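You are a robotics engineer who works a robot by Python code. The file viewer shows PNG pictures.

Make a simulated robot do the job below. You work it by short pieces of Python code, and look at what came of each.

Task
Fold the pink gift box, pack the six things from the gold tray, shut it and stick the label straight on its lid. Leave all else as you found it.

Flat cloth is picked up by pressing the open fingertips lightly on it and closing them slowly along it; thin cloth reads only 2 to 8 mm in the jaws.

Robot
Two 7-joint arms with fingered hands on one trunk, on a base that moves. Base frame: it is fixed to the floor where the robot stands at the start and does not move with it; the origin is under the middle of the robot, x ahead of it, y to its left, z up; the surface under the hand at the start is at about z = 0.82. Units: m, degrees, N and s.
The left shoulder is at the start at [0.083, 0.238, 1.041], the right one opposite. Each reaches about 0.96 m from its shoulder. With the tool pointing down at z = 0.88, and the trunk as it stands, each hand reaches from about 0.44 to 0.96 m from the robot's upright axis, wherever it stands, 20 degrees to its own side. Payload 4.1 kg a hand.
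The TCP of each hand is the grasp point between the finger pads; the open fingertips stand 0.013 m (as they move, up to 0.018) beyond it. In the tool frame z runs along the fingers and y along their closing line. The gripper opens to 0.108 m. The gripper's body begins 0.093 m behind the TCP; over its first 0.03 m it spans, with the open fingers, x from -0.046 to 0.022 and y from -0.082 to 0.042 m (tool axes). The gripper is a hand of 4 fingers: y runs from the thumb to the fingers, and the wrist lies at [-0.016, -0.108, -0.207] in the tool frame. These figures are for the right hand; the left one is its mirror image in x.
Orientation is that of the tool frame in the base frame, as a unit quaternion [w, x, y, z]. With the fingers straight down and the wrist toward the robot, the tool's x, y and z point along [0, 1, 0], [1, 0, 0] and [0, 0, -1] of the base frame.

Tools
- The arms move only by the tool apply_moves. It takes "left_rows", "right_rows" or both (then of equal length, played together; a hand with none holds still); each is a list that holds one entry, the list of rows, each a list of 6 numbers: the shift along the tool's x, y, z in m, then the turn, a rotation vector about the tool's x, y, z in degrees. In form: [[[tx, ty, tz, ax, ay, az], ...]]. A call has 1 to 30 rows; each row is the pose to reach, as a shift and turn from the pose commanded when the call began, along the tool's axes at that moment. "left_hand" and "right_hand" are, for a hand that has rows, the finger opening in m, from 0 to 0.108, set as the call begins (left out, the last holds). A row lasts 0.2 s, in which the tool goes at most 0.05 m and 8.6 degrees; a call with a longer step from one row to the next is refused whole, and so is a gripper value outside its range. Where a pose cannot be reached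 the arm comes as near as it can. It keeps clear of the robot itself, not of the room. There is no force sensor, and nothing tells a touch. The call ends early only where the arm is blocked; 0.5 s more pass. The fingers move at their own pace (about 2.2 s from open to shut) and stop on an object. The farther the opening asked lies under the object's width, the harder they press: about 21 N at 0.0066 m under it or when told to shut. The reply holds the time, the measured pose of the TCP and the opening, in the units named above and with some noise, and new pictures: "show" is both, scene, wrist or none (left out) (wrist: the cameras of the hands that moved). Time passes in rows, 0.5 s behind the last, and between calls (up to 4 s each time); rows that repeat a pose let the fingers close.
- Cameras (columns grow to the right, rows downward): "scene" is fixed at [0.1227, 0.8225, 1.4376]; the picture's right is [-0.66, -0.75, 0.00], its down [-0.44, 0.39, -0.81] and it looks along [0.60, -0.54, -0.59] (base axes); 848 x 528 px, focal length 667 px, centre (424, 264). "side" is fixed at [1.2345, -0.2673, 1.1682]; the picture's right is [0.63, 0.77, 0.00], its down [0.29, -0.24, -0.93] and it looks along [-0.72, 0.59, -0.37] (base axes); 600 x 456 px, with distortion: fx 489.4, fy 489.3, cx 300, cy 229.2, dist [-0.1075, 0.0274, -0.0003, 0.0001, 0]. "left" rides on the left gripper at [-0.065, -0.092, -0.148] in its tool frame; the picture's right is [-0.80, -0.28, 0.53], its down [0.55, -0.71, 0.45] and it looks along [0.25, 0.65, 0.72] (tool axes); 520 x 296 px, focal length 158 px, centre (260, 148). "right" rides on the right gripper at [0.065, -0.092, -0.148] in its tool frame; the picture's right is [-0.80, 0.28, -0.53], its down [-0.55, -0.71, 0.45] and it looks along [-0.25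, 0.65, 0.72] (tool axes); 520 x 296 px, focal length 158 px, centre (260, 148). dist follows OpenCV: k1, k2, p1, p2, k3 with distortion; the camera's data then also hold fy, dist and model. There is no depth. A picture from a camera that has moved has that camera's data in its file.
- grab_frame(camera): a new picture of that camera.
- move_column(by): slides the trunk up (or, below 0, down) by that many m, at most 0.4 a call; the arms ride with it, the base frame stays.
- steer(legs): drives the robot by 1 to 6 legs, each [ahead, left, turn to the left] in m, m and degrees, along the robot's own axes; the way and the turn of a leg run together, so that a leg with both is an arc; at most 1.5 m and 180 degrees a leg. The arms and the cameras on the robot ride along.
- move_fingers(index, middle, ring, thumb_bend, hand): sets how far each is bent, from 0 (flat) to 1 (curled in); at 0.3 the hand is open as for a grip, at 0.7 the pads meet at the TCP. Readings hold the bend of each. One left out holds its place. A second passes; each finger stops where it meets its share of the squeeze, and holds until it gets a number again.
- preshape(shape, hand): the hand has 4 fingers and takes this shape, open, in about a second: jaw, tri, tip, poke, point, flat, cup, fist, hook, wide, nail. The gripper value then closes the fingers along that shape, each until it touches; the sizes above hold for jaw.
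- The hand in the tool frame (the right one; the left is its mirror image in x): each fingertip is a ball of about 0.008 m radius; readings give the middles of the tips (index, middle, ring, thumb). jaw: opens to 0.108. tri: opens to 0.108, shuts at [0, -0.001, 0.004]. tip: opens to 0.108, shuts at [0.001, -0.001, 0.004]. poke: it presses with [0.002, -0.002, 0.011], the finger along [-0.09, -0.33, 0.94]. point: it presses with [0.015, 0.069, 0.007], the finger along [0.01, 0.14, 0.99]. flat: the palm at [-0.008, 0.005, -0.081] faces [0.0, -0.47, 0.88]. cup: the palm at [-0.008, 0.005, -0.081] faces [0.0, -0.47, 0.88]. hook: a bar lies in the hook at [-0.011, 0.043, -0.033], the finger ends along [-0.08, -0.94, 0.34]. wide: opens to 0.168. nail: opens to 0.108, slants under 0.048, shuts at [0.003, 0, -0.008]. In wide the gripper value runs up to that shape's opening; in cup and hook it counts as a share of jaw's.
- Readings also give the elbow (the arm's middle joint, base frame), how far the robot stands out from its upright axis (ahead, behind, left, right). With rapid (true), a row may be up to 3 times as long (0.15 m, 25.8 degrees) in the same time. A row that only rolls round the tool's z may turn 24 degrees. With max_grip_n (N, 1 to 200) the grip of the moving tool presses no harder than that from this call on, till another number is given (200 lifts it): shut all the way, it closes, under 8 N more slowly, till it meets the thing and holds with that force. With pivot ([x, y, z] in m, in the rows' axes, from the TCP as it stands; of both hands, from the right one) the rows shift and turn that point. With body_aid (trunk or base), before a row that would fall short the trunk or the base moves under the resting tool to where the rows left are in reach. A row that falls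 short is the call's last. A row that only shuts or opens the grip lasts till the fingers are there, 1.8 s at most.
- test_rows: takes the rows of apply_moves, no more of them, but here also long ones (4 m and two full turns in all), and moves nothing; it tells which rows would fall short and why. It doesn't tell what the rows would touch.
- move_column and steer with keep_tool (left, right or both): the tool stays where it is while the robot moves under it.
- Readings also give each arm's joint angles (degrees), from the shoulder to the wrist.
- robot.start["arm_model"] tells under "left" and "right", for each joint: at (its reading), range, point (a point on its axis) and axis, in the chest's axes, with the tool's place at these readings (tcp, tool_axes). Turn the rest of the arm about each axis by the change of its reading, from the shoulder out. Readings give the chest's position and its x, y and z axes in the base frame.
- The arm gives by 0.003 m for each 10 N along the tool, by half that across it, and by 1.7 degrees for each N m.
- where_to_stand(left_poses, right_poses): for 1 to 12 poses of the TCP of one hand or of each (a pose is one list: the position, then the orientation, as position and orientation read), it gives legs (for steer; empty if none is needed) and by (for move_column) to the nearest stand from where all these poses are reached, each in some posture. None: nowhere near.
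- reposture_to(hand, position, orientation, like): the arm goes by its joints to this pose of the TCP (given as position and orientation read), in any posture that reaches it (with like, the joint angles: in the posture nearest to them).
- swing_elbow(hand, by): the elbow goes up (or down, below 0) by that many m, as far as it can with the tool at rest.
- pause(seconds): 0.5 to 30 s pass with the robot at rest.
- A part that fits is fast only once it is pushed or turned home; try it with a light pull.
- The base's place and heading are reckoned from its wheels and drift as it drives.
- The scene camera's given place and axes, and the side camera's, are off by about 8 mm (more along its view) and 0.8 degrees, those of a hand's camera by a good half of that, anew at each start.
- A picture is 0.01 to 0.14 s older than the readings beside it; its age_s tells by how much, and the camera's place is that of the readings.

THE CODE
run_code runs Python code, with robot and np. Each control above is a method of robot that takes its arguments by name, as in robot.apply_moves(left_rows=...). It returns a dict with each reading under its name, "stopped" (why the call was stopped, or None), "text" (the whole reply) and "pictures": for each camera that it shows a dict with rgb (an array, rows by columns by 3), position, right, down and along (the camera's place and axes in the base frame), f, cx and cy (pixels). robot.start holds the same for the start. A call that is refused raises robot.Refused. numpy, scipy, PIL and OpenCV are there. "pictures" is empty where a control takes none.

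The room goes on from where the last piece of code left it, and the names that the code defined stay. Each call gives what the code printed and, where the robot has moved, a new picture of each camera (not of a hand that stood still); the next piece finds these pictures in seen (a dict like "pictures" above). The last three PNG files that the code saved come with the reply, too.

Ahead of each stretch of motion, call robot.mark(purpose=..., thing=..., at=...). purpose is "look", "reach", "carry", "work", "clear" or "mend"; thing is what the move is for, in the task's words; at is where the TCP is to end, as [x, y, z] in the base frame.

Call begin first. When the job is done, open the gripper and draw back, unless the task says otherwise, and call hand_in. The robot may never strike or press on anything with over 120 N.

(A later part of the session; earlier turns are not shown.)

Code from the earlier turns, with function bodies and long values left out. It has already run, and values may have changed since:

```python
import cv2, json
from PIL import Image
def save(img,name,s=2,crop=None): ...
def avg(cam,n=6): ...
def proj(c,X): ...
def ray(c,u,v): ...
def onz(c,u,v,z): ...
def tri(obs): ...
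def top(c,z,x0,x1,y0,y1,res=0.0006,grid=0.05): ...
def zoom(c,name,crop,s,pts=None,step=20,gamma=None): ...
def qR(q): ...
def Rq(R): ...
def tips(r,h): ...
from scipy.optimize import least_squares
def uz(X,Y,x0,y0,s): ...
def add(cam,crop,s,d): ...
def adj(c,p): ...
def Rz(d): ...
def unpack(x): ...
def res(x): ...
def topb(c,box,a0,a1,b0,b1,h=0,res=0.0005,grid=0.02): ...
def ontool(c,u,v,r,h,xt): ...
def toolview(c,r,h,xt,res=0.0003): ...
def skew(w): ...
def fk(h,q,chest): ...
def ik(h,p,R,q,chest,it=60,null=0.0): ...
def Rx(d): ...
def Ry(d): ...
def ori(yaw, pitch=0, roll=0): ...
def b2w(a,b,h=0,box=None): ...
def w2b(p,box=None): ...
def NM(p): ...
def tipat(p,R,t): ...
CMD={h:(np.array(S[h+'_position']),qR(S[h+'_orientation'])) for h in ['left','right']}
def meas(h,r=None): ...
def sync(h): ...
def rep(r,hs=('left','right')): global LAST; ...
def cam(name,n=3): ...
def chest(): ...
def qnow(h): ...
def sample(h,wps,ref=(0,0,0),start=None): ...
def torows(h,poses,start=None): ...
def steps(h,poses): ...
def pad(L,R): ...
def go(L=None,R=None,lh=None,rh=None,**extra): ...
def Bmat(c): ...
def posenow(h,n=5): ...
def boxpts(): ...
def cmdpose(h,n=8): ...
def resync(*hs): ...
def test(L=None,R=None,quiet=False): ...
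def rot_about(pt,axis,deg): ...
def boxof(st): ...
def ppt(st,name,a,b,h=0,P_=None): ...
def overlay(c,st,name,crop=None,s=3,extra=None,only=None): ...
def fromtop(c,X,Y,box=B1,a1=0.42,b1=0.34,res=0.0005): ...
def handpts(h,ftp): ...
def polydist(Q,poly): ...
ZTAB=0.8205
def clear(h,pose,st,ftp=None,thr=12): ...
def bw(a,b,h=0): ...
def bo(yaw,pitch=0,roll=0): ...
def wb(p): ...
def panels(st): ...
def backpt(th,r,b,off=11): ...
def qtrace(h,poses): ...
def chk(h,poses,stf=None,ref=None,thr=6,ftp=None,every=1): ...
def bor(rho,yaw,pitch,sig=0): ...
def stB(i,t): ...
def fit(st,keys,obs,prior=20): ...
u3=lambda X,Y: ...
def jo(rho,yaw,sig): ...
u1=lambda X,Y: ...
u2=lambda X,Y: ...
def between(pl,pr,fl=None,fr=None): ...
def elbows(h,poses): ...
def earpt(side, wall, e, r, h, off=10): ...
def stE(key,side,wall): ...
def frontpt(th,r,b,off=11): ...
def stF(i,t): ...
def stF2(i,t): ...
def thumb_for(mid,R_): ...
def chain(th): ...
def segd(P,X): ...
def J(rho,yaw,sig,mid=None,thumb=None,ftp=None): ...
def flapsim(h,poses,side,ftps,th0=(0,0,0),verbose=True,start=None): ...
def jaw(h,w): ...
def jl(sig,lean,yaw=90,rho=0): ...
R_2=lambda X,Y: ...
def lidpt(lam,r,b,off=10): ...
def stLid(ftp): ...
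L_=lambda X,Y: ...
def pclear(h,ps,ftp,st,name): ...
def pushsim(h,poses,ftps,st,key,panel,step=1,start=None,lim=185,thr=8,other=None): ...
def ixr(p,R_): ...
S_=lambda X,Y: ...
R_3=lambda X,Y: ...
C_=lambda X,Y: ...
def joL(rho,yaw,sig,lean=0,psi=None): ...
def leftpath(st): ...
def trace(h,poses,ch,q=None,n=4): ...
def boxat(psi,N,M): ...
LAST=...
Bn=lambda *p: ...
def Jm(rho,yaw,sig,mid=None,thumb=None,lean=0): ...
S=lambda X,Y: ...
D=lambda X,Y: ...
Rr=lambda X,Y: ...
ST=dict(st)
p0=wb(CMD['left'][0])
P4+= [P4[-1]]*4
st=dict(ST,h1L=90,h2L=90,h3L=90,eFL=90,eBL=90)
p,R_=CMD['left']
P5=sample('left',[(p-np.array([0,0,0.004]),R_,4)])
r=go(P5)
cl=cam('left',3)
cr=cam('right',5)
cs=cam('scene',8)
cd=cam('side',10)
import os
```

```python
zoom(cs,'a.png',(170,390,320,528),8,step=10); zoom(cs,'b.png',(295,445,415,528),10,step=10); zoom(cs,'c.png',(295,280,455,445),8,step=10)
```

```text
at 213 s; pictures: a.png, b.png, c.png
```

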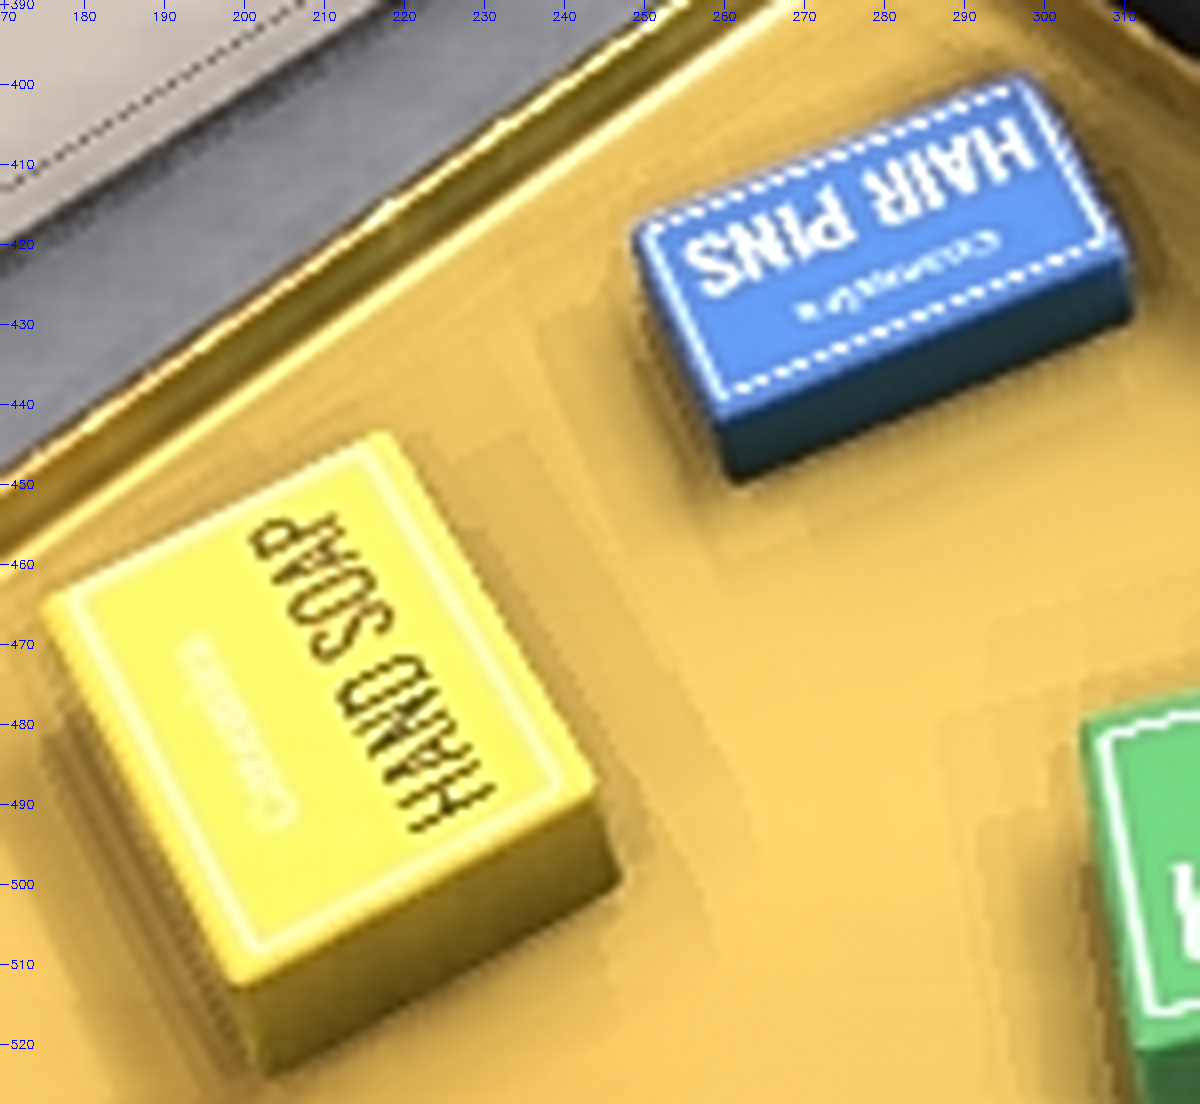

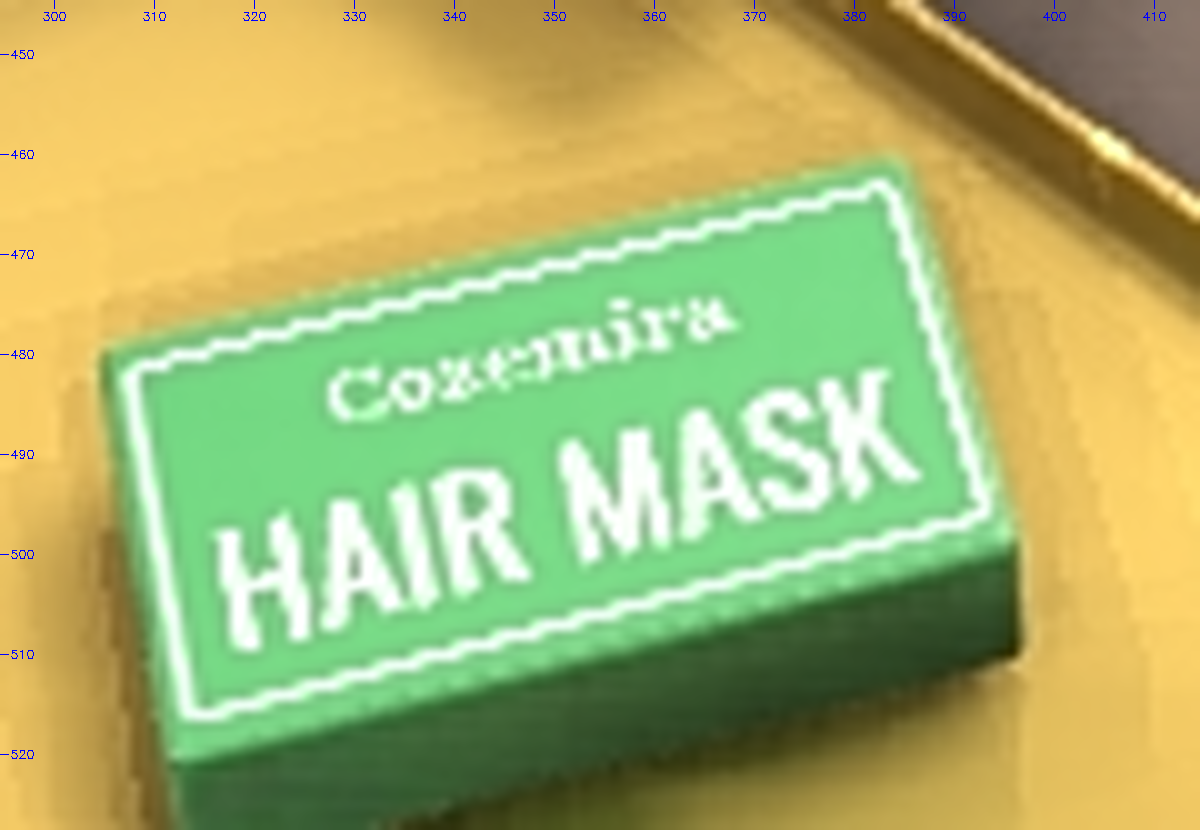

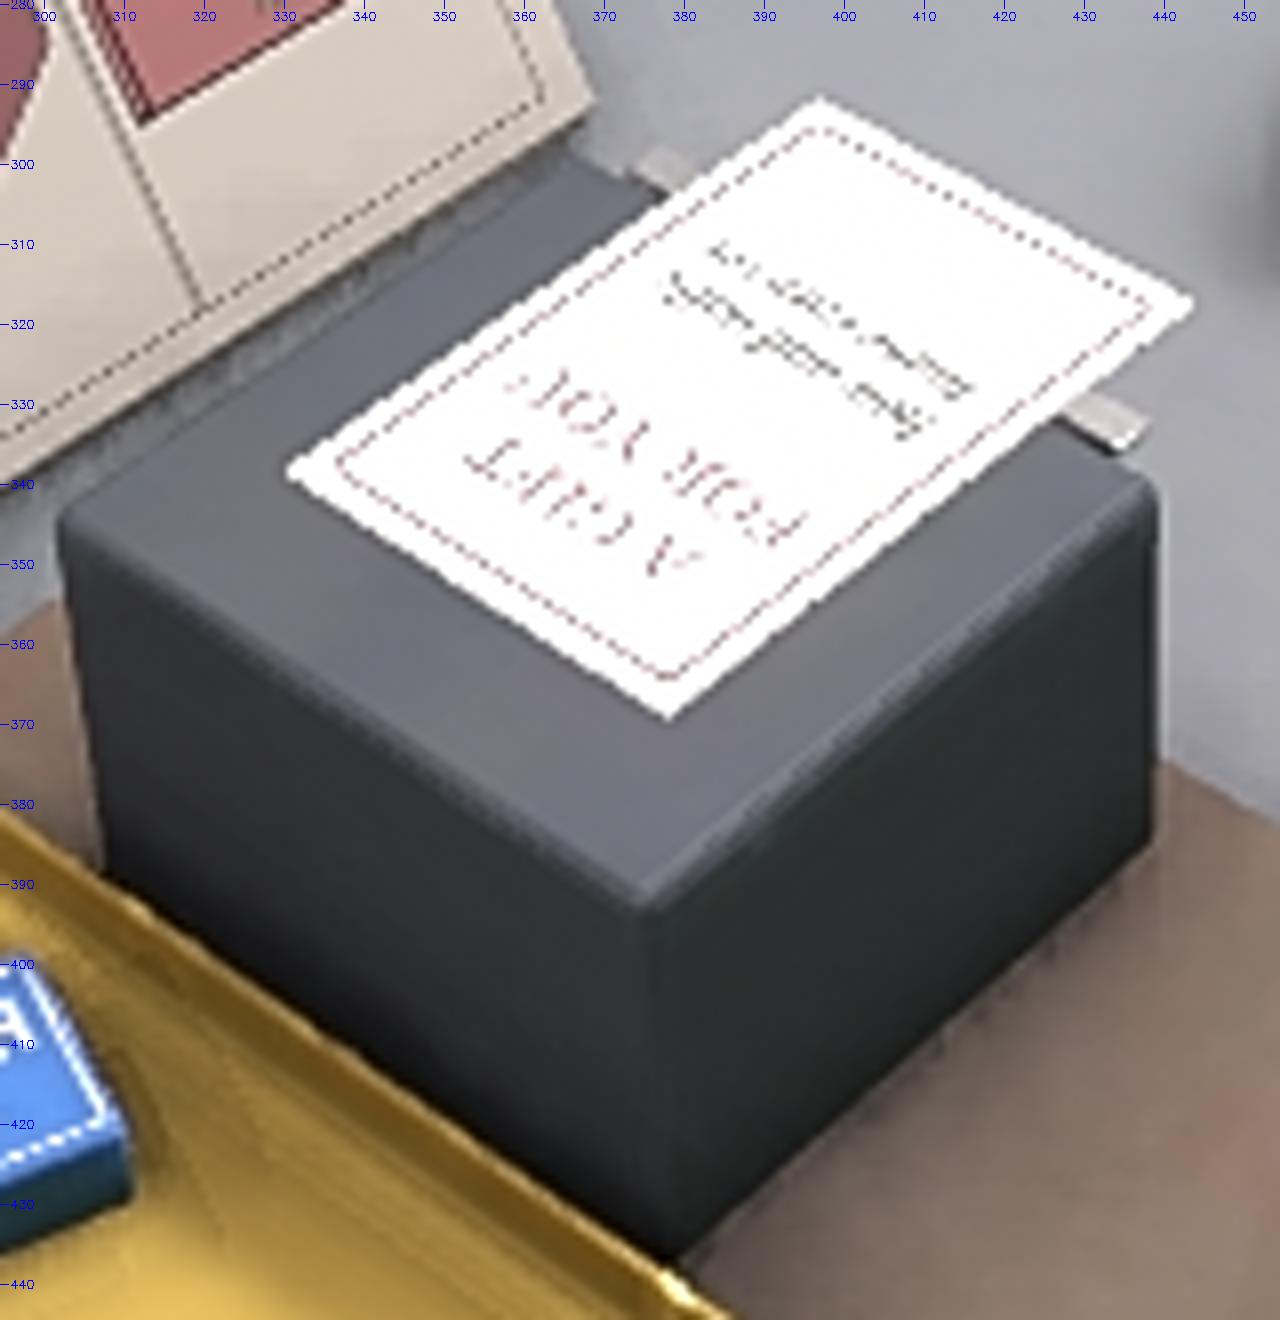

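```python
def cpt(o,sx,sy,sz): return np.array([o['x'],o['y'],o['z0']])+Rz(o['yaw'])@np.array([sx*o['L']/2,sy*o['W']/2,sz*o['H']])/1000
def cfit(o,obs,keys=('x','y','yaw','L','W','H'),auto=True):
    sc=np.array([0.001 if k in('x','y','z0') else 1 for k in keys])
    def f(d):
        o2=dict(o); o2.update({k:o[k]+v for k,v in zip(keys,d*sc)})
        return np.r_[np.concatenate([proj(c,cpt(o2,*s))-uv for c,s,uv in obs]),d/200]
    s_=least_squares(f,np.zeros(len(keys))); o2=dict(o); o2.update({k:float(o[k]+v) for k,v in zip(keys,s_.x*sc)})
    print({k:round(v,4) for k,v in o2.items()},'res',np.round(s_.fun[:2*len(obs)],1)); return o2
def cdraw(c,os_,name,crop,s,gamma=None):
    im=zoom(c,None,crop,s,gamma=gamma)
    for o in os_:
        E=[((a,b,z),(a2,b2,z)) for z in (0,1) for (a,b),(a2,b2) in zip([(1,1),(1,-1),(-1,-1),(-1,1)],[(1,-1),(-1,-1),(-1,1),(1,1)])]+[((a,b,0),(a,b,1)) for a in(1,-1) for b in(1,-1)]
        for e0,e1 in E:
            W=np.linspace(cpt(o,*e0),cpt(o,*e1),4)
            if (((W-c['position'])@c['along'])<0.02).any(): continue
            uv=(proj(c,W)-crop[:2]+0.5)*s-0.5
            for i in range(3): cv2.line(im,tuple(int(round(v)) for v in uv[i]),tuple(int(round(v)) for v in uv[i+1]),(255,0,255),1,cv2.LINE_AA)
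    if name: Image.fromarray(im).save(name)
    return im
A=lambda X,Y:np.array(uz(X,Y,170,390,8)); Bq=lambda X,Y:np.array(uz(X,Y,295,445,10)); C=lambda X,Y:np.array(uz(X,Y,295,280,8)); D=lambda X,Y:np.array(uz(X,Y,320,130,9))
# label corners by triangulation
for s_,d_ in [(C(820,94),D(555,463)),(C(1198,302),D(272,392)),(C(668,722),D(565,284)),(C(284,471),D(845,348))]:
    print('label',tri([(cs,*s_),(cd,*d_)]))
for n,s_,d_ in [('disp top near-right',C(1160,490),D(278,345)),('disp top far-right',C(568,155),D(725,445)),('disp top far-left',C(55,520),D(977,350)),('disp bottom near-right',C(1155,845),D(273,655)),('yel',A(383,427),D(1190,432)),('yel2',A(598,785),D(985,388)),('blue',A(630,222),D(1133,500)),('blue b',A(1133,318),D(960,583))]:
    print(n,tri([(cs,*s_),(cd,*d_)]))
for n,pts,z in [('blue',[A(630,222),A(1024,66),A(1128,252),A(722,425)],0.852),('yel',[A(40,600),A(383,427),A(598,785),A(238,990)],0.862),('green',[Bq(100,350),Bq(902,152),Bq(1017,540),Bq(168,765)],0.862)]:
    print(n,np.round([onz(cs,*p,z) for p in pts],3).tolist())
```

```text
label (array([0.6502, 0.4106, 0.9064]), [array([0.2, 0. ]), array([ 0.1, -0. ])])
label (array([0.5743, 0.4016, 0.9067]), [array([-1.3, -0.1]), array([-0.8,  0. ])])
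label (array([0.5566, 0.5164, 0.9088]), [array([-1.1, -0.2]), array([-0.6,  0.1])])
label (array([0.6335, 0.5255, 0.9079]), [array([-0.2, -0.1]), array([-0.1,  0. ])])
disp top near-right (array([0.5469, 0.4326, 0.9063]), [array([-0.2, -0. ]), array([-0.1,  0. ])])
disp top far-right (array([0.664 , 0.4493, 0.9065]), [array([0.8, 0.2]), array([ 0.5, -0.1])])
disp top far-left (array([0.6487, 0.5548, 0.9059]), [array([0., 0.]), array([ 0., -0.])])
disp bottom near-right (array([0.5478, 0.433 , 0.8327]), [array([-0.6, -0. ]), array([-0.3,  0. ])])
yel (array([0.6251, 0.6823, 0.8585]), [array([0.4, 0.2]), array([ 0.2, -0.1])])
yel2 (array([0.5586, 0.6874, 0.8547]), [array([0.7, 0.2]), array([ 0.3, -0.1])])
blue (array([0.6397, 0.638 , 0.8526]), [array([0.4, 0.2]), array([ 0.2, -0.1])])
blue b (array([0.6087, 0.5923, 0.8294]), [array([-10.5,  -3.2]), array([-5.7,  1.4])])
blue [[0.641, 0.638, 0.852], [0.629, 0.581, 0.852], [0.589, 0.589, 0.852], [0.601, 0.646, 0.852]]
yel [[0.627, 0.73, 0.862], [0.623, 0.683, 0.862], [0.554, 0.689, 0.862], [0.557, 0.736, 0.862]]
green [[0.522, 0.639, 0.862], [0.487, 0.564, 0.862], [0.443, 0.584, 0.862], [0.478, 0.66, 0.862]]
at 213 s; pictures: none, as the robot has not moved
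```

```python
IT={}
IT['blue']=cfit(dict(x=.615,y=.613,z0=.835,yaw=78,L=58,W=41,H=17),[(cs,(1,-1,1),A(630,222)),(cs,(-1,-1,1),A(1024,66)),(cs,(-1,1,1),A(1128,252)),(cs,(1,1,1),A(722,425)),(cs,(1,1,0),A(735,488)),(cs,(-1,1,0),A(1135,318)),(cd,(1,-1,1),D(1133,500)),(cd,(1,-1,0),D(1130,550)),(cd,(1,1,1),D(1035,458))],keys=('x','y','yaw','L','W','H','z0'))
IT['yellow']=cfit(dict(x=.59,y=.71,z0=.835,yaw=-5,L=70,W=47,H=25),[(cs,(1,1,1),A(40,600)),(cs,(1,-1,1),A(383,427)),(cs,(-1,-1,1),A(598,785)),(cs,(-1,1,1),A(238,990)),(cs,(-1,1,0),A(266,1078)),(cs,(-1,-1,0),A(623,880)),(cd,(1,-1,1),D(1190,432)),(cd,(1,-1,0),D(1190,508))],keys=('x','y','yaw','L','W','H','z0'))
IT['green']=cfit(dict(x=.48,y=.61,z0=.835,yaw=65,L=83,W=48,H=25),[(cs,(1,-1,1),Bq(100,350)),(cs,(-1,-1,1),Bq(902,152)),(cs,(-1,1,1),Bq(1017,540)),(cs,(1,1,1),Bq(168,765)),(cs,(-1,1,0),Bq(1022,655))])
for n,pts,z in [('purple',[uz(130,475,60,350,3),uz(202,438,60,350,3)],0.857)]: print(n,np.round([onz(cs,*p,z) for p in pts],3).tolist())
for n,pts,z in [('purple',[D(1170,318),D(1205,300),D(1310,360),D(1345,335)],0.857),('red',[D(672,272),D(760,243),D(900,268),D(800,312)],0.86),('orange',[D(312,310),D(475,262),D(505,268)],0.86),('tray',[D(150,395),D(680,225),D(1080,625)],0.848)]:
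    print(n,np.round([onz(cd,*p,z) for p in pts],3).tolist())
print(np.round([onz(cs,*uz(X,Y,60,350,3),0.848) for X,Y in [(655,75),(1213,470),(45,520)]],3))
cr=cam('right',8); zoom(cr,'r.png',(365,45,415,95),20,step=5)
cl=cam('left',3); zoom(cl,'l.png',(0,0,520,296),2)
```

```text
{'x': 0.6144, 'y': 0.6138, 'z0': 0.8391, 'yaw': 78.0639, 'L': 58.7097, 'W': 39.9115, 'H': 13.5717} res [-0.   0.2  0.   0.1 -0.2  0.2 -0.3 -0.3  0.  -0.2  0.3 -0.   0.4 -0.1  0.1  0.2 -1.  -0. ]
{'x': 0.5933, 'y': 0.709, 'z0': 0.8389, 'yaw': -5.2743, 'L': 69.8298, 'W': 47.0301, 'H': 19.2112} res [-0.2  0.1  0.1 -0.   0.   0.4 -0.3 -0.4  0.3 -0.   0.1 -0.   0.5  0.2 -0.5 -0.2]
{'x': 0.4876, 'y': 0.609, 'z0': 0.835, 'yaw': 65.0469, 'L': 84.4475, 'W': 48.813, 'H': 19.0703} res [-0.3  0.  -0.1  0.1  0.   0.2  0.2 -0.2  0.2 -0. ]
purple [[0.629, 0.804, 0.857], [0.627, 0.78, 0.857]]
purple [[0.551, 0.78, 0.857], [0.546, 0.806, 0.857], [0.602, 0.772, 0.857], [0.593, 0.803, 0.857]]
red [[0.438, 0.701, 0.86], [0.431, 0.749, 0.86], [0.476, 0.757, 0.86], [0.49, 0.694, 0.86]]
orange [[0.404, 0.591, 0.86], [0.395, 0.666, 0.86], [0.405, 0.667, 0.86]]
tray [[0.408, 0.527, 0.848], [0.369, 0.787, 0.848], [0.681, 0.558, 0.848]]
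[[0.68  0.576 0.848]
 [0.4   0.534 0.848]
 [0.639 0.83  0.848]]
at 213 s; pictures: r.png, l.png
```

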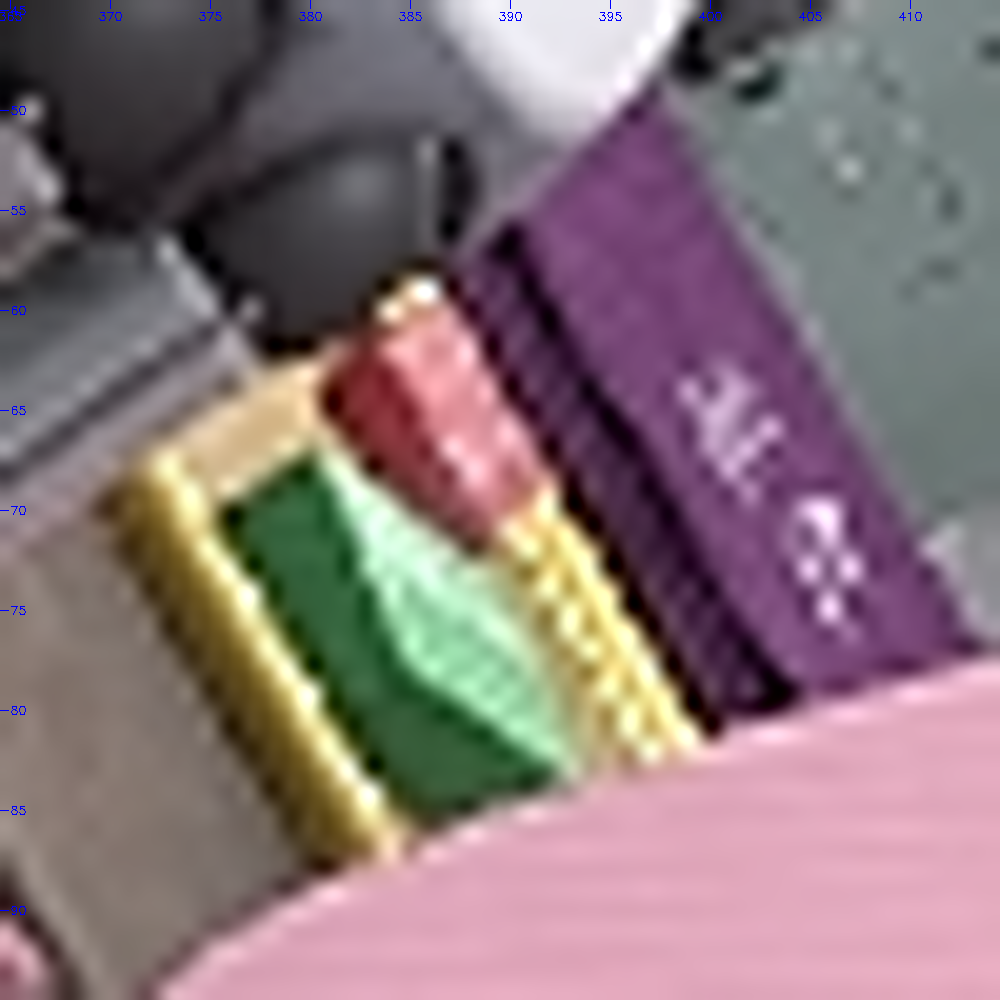

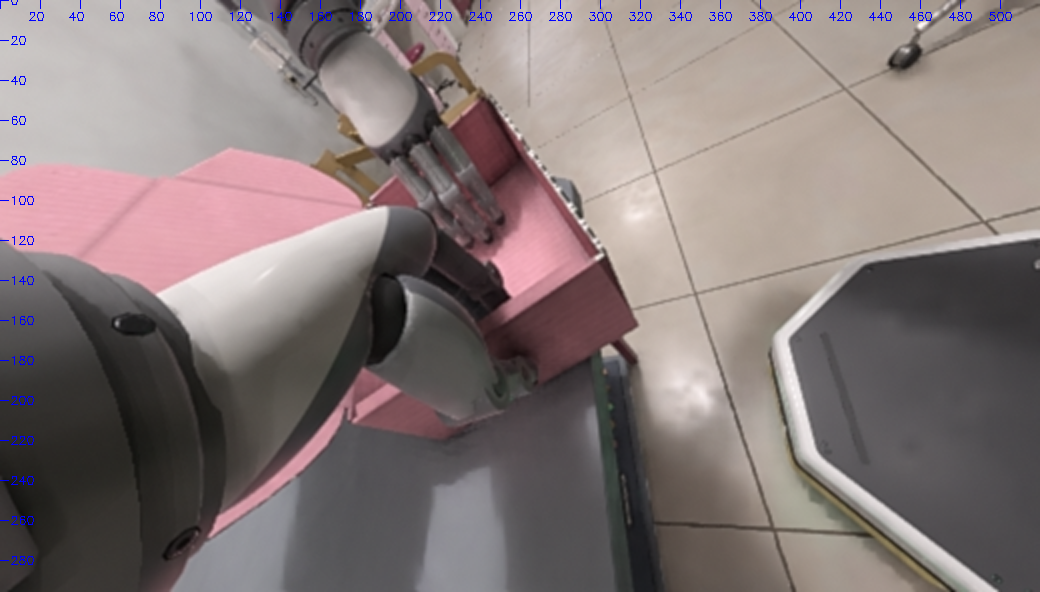

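```python
P_=panels(ST)
for n in ('dL','tuck','lid','F'): print(n,P_[n][1])
print(np.round(NM(np.array([0.547,0.4326,0]))),np.round(NM(np.array([0.574,0.4016,0]))),np.round(NM(np.array([0.65,0.4106,0]))))
print('board',[np.round(onz(cs,u,v,ZTAB),3) for u,v in [(368,293),(88,472)]], tri([(cs,368,293),(cd,415,243)]), tri([(cs,283,96),(cd,521,97)]))
print(robot.start['text'][:2500])
```

```text
dL [(154, 111), (156, 122), (163, 133), (177, 147), (197, 162), (220, 176), (276.7, 175.6), (299, 113)]
tuck [(306, 108), (353, 108), (367, 102), (373, 88), (373, -88), (367, -102), (353, -108), (306, -108)]
lid [(152, 111), (306, 112), (306, -112), (152, -111)]
F [(-79, 120), (-152.6, 120), (-152.6, 10.5), (-145, 7), (-142, 0), (-145, -7), (-152.6, -10.5), (-152.6, -120), (-79, -120)]
[185. 603.] [207. 568.] [283. 564.]
board [array([0.761, 0.379, 0.82 ]), array([0.717, 0.798, 0.82 ])] (array([0.7576, 0.3824, 0.825 ]), [array([-0.8, -0.2]), array([-0.7,  0.1])]) (array([0.9037, 0.3947, 1.0859]), [array([-0.4, -0.4]), array([-0.4,  0.4])])
clock: 0.0
left_position: [0.5741, 0.3523, 0.9452]
left_orientation: [0.0, 0.708, 0.707, -0.001]
left_grip_width: 0.1077
left_shape: jaw
left_bend: [0.3, 0.3, 0.3, 0.3]
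left_fingertips: [[-0.009, 0.0604, 0.0035], [0.0105, 0.062, 0.0041], [0.0276, 0.0616, -0.001], [0.0065, -0.0609, 0.0018]]
left_joint angles: [38.2, 52.9, -2.1, 129.7, 55.5, -113.1, 43.7]
left_elbow: [0.3005, 0.5166, 0.8939]
right_position: [0.5551, -0.0804, 1.0218]
right_orientation: [0.0, 0.707, 0.707, 0.0]
right_grip_width: 0.1075
right_shape: jaw
right_bend: [0.3, 0.3, 0.3, 0.3]
right_fingertips: [[0.0081, 0.0614, 0.0042], [-0.0098, 0.0623, 0.0037], [-0.0287, 0.0613, 0.0001], [-0.0068, -0.0606, 0.002]]
right_joint angles: [93.8, 54.0, -54.2, 109.2, -105.8, 98.2, -108.1]
right_elbow: [0.4134, -0.4175, 1.1593]
trunk travel left (down, up): [-0.543, 0.397]
robot x, y, heading: [-0.0004, 0.0025, -0.1]
stands out: [0.656, 0.289, 0.602, 0.492]
chest position: [0.0037, 0.001, 1.0366]
chest axes: [[1.0, 0.0, -0.004], [0.0, 1.0, -0.0008], [0.004, 0.0008, 1.0]]
at 213 s; pictures: none, as the robot has not moved
```

```python
IT['green']=cfit(dict(IT['green'],z0=0.839),[(cs,(1,-1,1),Bq(100,350)),(cs,(-1,-1,1),Bq(902,152)),(cs,(-1,1,1),Bq(1017,540)),(cs,(1,1,1),Bq(168,765)),(cs,(-1,1,0),Bq(1022,655))])
IT['purple']=dict(x=0.588,y=0.792,z0=0.839,yaw=-4,L=78,W=25,H=18); IT['red']=dict(x=0.458,y=0.727,z0=0.839,yaw=-5,L=55,W=50,H=20); IT['orange']=dict(x=0.408,y=0.63,z0=0.839,yaw=97,L=76,W=22,H=20)
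def bestik(h,p,R,ch,seeds=None):
    best=None
    for q0 in seeds or ([26,59,-23,107,109,-66,-55],[38,53,-2,100,55,-90,43],[20,70,20,70,60,-60,0]):
        q,e,mg=ik(h,p,R,q0,ch,it=80,null=0.05)
        if best is None or (e>0.001,-mg)<(best[1]>0.001,-best[2]): best=(q,e,mg)
    return best
for dz in (0,-0.1):
    ch=chest()+[0,0,dz]; print('dz',dz)
    for n,o in IT.items():
        for yaw in sorted({round((o['yaw']+k*90+60)%360-60) for k in range(4)})[:2]:
            q,e,mg=bestik('left',np.array([o['x'],o['y'],0.853]),ori(yaw),ch); print(n,yaw,np.round(q).astype(int),round(e*1000),round(mg),np.round(fk('left',q,ch)[2][3],2))
    for yaw in (-86,4):
        for p in ([0.55,0.0,0.838],[0.62,0.1,0.838]):
            q,e,mg=bestik('left',np.array(p),ori(yaw),ch); print('box',p,yaw,np.round(q).astype(int),round(e*1000),round(mg),np.round(fk('left',q,ch)[2][3],2))
```

```text
{'x': 0.4852, 'y': 0.6104, 'z0': 0.839, 'yaw': 65.0467, 'L': 83.8836, 'W': 48.4874, 'H': 18.9414} res [-0.3  0.  -0.1  0.1  0.   0.2  0.2 -0.2  0.2 -0. ]
dz 0
blue -12 [ 19  70 -26  81  79 -44 -10] 0 63 [0.18 0.59 1.13]
blue 78 [ 23  45 -15  80  12 -93  86] 0 22 [0.24 0.49 1.02]
yellow -5 [ 19  70 -21  66  86 -46 -20] 0 64 [0.18 0.59 1.13]
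yellow 85 [ 24  49 -11  68  13 -86  83] 0 29 [0.24 0.51 1.03]
green -25 [ -6  58  12  97  77 -65 -30] 0 47 [0.07 0.57 1.05]
green 65 [ -2  53  -6 108  16 -89  81] 0 26 [0.09 0.54 1.01]
purple -4 [ 42  61 -16  21  89 -58 -55] 0 19 [0.29 0.54 1.15]
purple 86 [ 32  45   3  46   4 -74  69] 0 41 [0.29 0.49 1.05]
red -5 [-11  81  -8  85  96 -35 -21] 0 55 [0.06 0.62 1.18]
red 85 [  0  54   1  92  17 -90  85] 0 25 [0.1  0.55 1.02]
orange 7 [-31  72   6 112  51 -39  27] 0 32 [-0.03  0.6   1.15]
orange 97 [   4   24   19  105  -15 -108   72] 0 7 [0.13 0.41 0.91]
box [0.55, 0.0, 0.838] -86 [ 40  29 -50 105  64 -69 -22] 0 39 [0.34 0.37 1.  ]
box [0.62, 0.1, 0.838] -86 [ 46  39 -50  94  81 -63 -37] 0 50 [0.36 0.42 1.06]
box [0.55, 0.0, 0.838] 4 [ 24   6 -49 106 -10 -96  58] 0 19 [0.25 0.25 0.91]
box [0.62, 0.1, 0.838] 4 [ 32  25 -50 105   8 -87  65] 0 28 [0.3  0.36 0.96]
dz -0.1
blue -12 [ 21  78 -23  88  83 -50  -5] 0 56 [0.17 0.6  1.08]
blue 78 [  28   59  -22   90   27 -101   92] 0 14 [0.24 0.55 0.99]
yellow -5 [ 20  79 -19  75  89 -52 -14] 0 63 [0.17 0.61 1.09]
yellow 85 [ 28  62 -19  79  29 -94  89] 0 21 [0.23 0.56 1.01]
green -25 [-15  88   3 102 101 -45 -24] 0 42 [0.06 0.62 1.14]
green 65 [ -1  74  -9 118  34 -91  94] 0 24 [0.1  0.61 1.04]
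purple -4 [ 32  73 -17  47  92 -61 -36] 0 45 [0.23 0.59 1.08]
purple 86 [ 32  64 -21  62  31 -84  80] 0 31 [0.25 0.56 1.03]
red -5 [-10  66  25  91  77 -69 -18] 0 46 [0.05 0.59 1.  ]
red 85 [ -2  74  -4 102  37 -92  97] 0 23 [0.09 0.61 1.04]
orange 7 [-35  72  25 119  62 -53  22] 0 25 [-0.04  0.6   1.07]
orange 97 [  -6   85  -13  122   48 -101  130] 0 14 [0.08 0.62 1.11]
box [0.55, 0.0, 0.838] -86 [ 48  34 -48 113  71 -73 -13] 0 31 [0.38 0.39 0.96]
box [0.62, 0.1, 0.838] -86 [ 53  44 -49 102  87 -68 -30] 0 42 [0.38 0.44 1.02]
box [0.55, 0.0, 0.838] 4 [  50   25  -66  120   20 -107   88] 0 8 [0.39 0.33 0.94]
box [0.62, 0.1, 0.838] 4 [ 45  34 -55 116  22 -96  74] 0 19 [0.36 0.4  0.94]
at 213 s; pictures: none, as the robot has not moved
```

```python
STn=dict(ST,x=0.588,y=0.05,psi=2)
pL,RL=CMD['left']; bl=wb(pL)+[0,0,6]
Lp=sample('left',[(bw(*bl),RL,4)]); n=10
for k in range(1,n+1):
    u=k/n; u=0.4*u+0.6*(3*u*u-2*u**3); s_={kk:ST[kk]*(1-u)+STn[kk]*u for kk in('x','y','psi')}
    Lp.append((b2w(*(bl-[0,0,1.5*(k==n)]),box=boxof(s_)),Rz(s_['psi']-ST['psi'])@RL))
pR,RR=CMD['right']
Rp=sample('right',[(pR+np.array([0.003,-0.006,0.045]),Rz(28)@Rx(6)@Rz(-28)@RR,3),(pR+np.array([0.006,-0.03,0.115]),ori(108,3,5),3),(np.array([0.585,-0.235,1.02]),ori(55,0,0),8)])
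ftR=np.array(LAST['right_fingertips'])
for i,(a,b) in enumerate(zip(Lp,Rp)):
    u=max(0,(i-3)/10); s_=dict(ST,**{kk:ST[kk]*(1-u)+STn[kk]*u for kk in('x','y','psi')})
    print(i,clear('right',b,s_,ftR,15),'|',between(a,b))
print(test(Lp,Rp)); print(np.round(qtrace('left',Lp)[-1]),np.round(qtrace('right',Rp)[::3]))
print([np.round(NM(b2w(a,b,0,boxof(STn)))) for a,b in [(-80,123),(-80,-123)]])
```

```text
0 index/table 12, middle/table 7, ring/table 14, index/base 8, middle/base 4, ring/base 10, thumb/eFR 5, thumb/eBR 15, thumb/oR 2, thumb/sR 10, thumb/iR 9 | 101
1 thumb/eFR 8, thumb/oR 5, thumb/sR 11, thumb/iR 12 | 103
2 thumb/eFR 11, thumb/oR 8, thumb/sR 12, thumb/iR 15 | 104
3 thumb/oR 14, thumb/sR 14 | 107
4  | 119
5  | 129
6  | 143
7  | 160
8  | 179
9  | 200
10  | 221
11  | 243
12  | 266
13  | 289
left 14 [0.018 3.405]
right 14 [0.028 6.646]
every row is in reach
True
[ 34.  44. -37. 105.  81. -73. -41.   0.] [[ 45.  35. -48. 100.  81. -86. -63.   0.]
 [ 47.  38. -42. 101.  91. -88. -58.   0.]
 [ 46.  43. -34. 104.  97. -86. -42.   0.]
 [ 42.  50. -30. 114.  90. -80. -23.   0.]
 [ 38.  56. -27. 120.  80. -76.  -5.   0.]]
[array([100., 351.]), array([ 69., 107.])]
at 213 s; pictures: scene, side
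```

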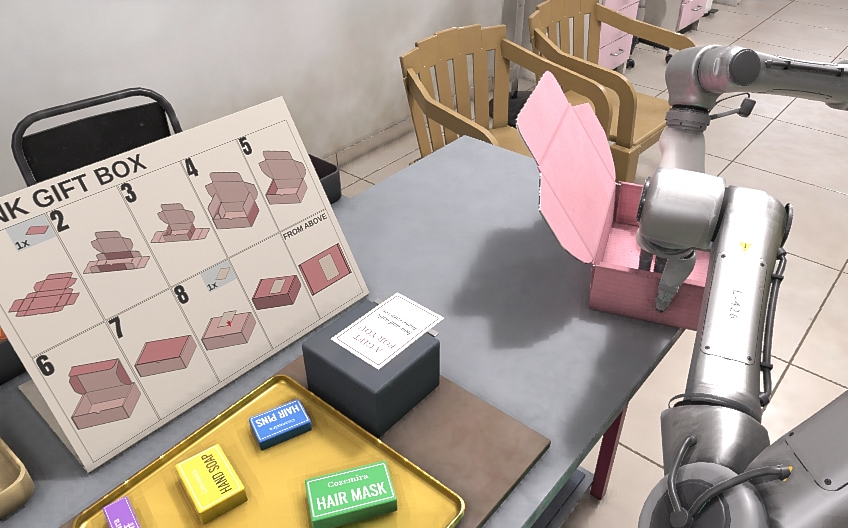

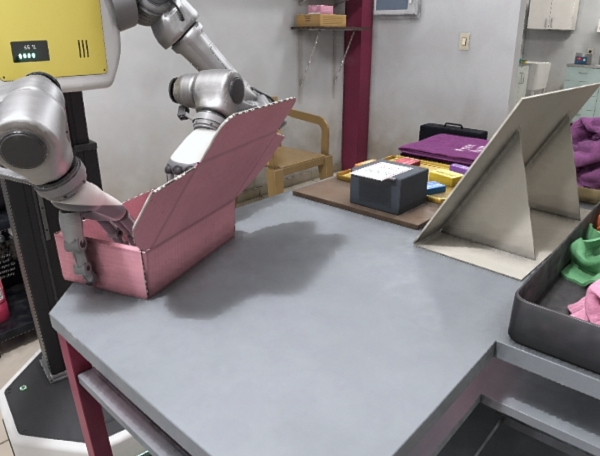

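```python
robot.mark(purpose='carry',thing='pink gift box',at=[round(float(v),3) for v in Lp[-1][0]])
r=go(Lp,Rp)
ST=dict(STn); BOX=boxof(ST)
cs=cam('scene',4); cd=cam('side',4); cl=cam('left',3); cr=cam('right',4)
overlay(cs,ST,'s.png',(440,30,740,350),4); overlay(cd,ST,'d.png',(60,80,380,340),4); overlay(cr,ST,'r.png',(100,0,340,200),5)
```

```text
t 217.4 stopped None chest [0.0049, 0.0, 1.2463]
  left p [0.5716 0.1686 0.8575] err mm [ 0.  -0.6 -0.4] deg [-0.1  0.2 -0.1] w 0.0104 jaw [0.7, 0.69, 0.69, 0.66] q [33.8, 44.3, -35.9, 107.0, 80.6, -74.2, -39.8] elb [0.2981, 0.4703, 1.0331]
  right p [ 0.586  -0.2343  1.0198] err mm [ 1.   0.7 -0.2] deg [-0.1  0.   0.1] w 0.0777 fingers [0.17, 0.17, 0.17, 0.37] q [36.4, 58.2, -25.1, 122.5, 75.7, -75.3, 1.0] elb [0.2783, -0.5362, 1.1082]
at 217 s; pictures: scene, right, left, side, s.png, d.png, r.png
```

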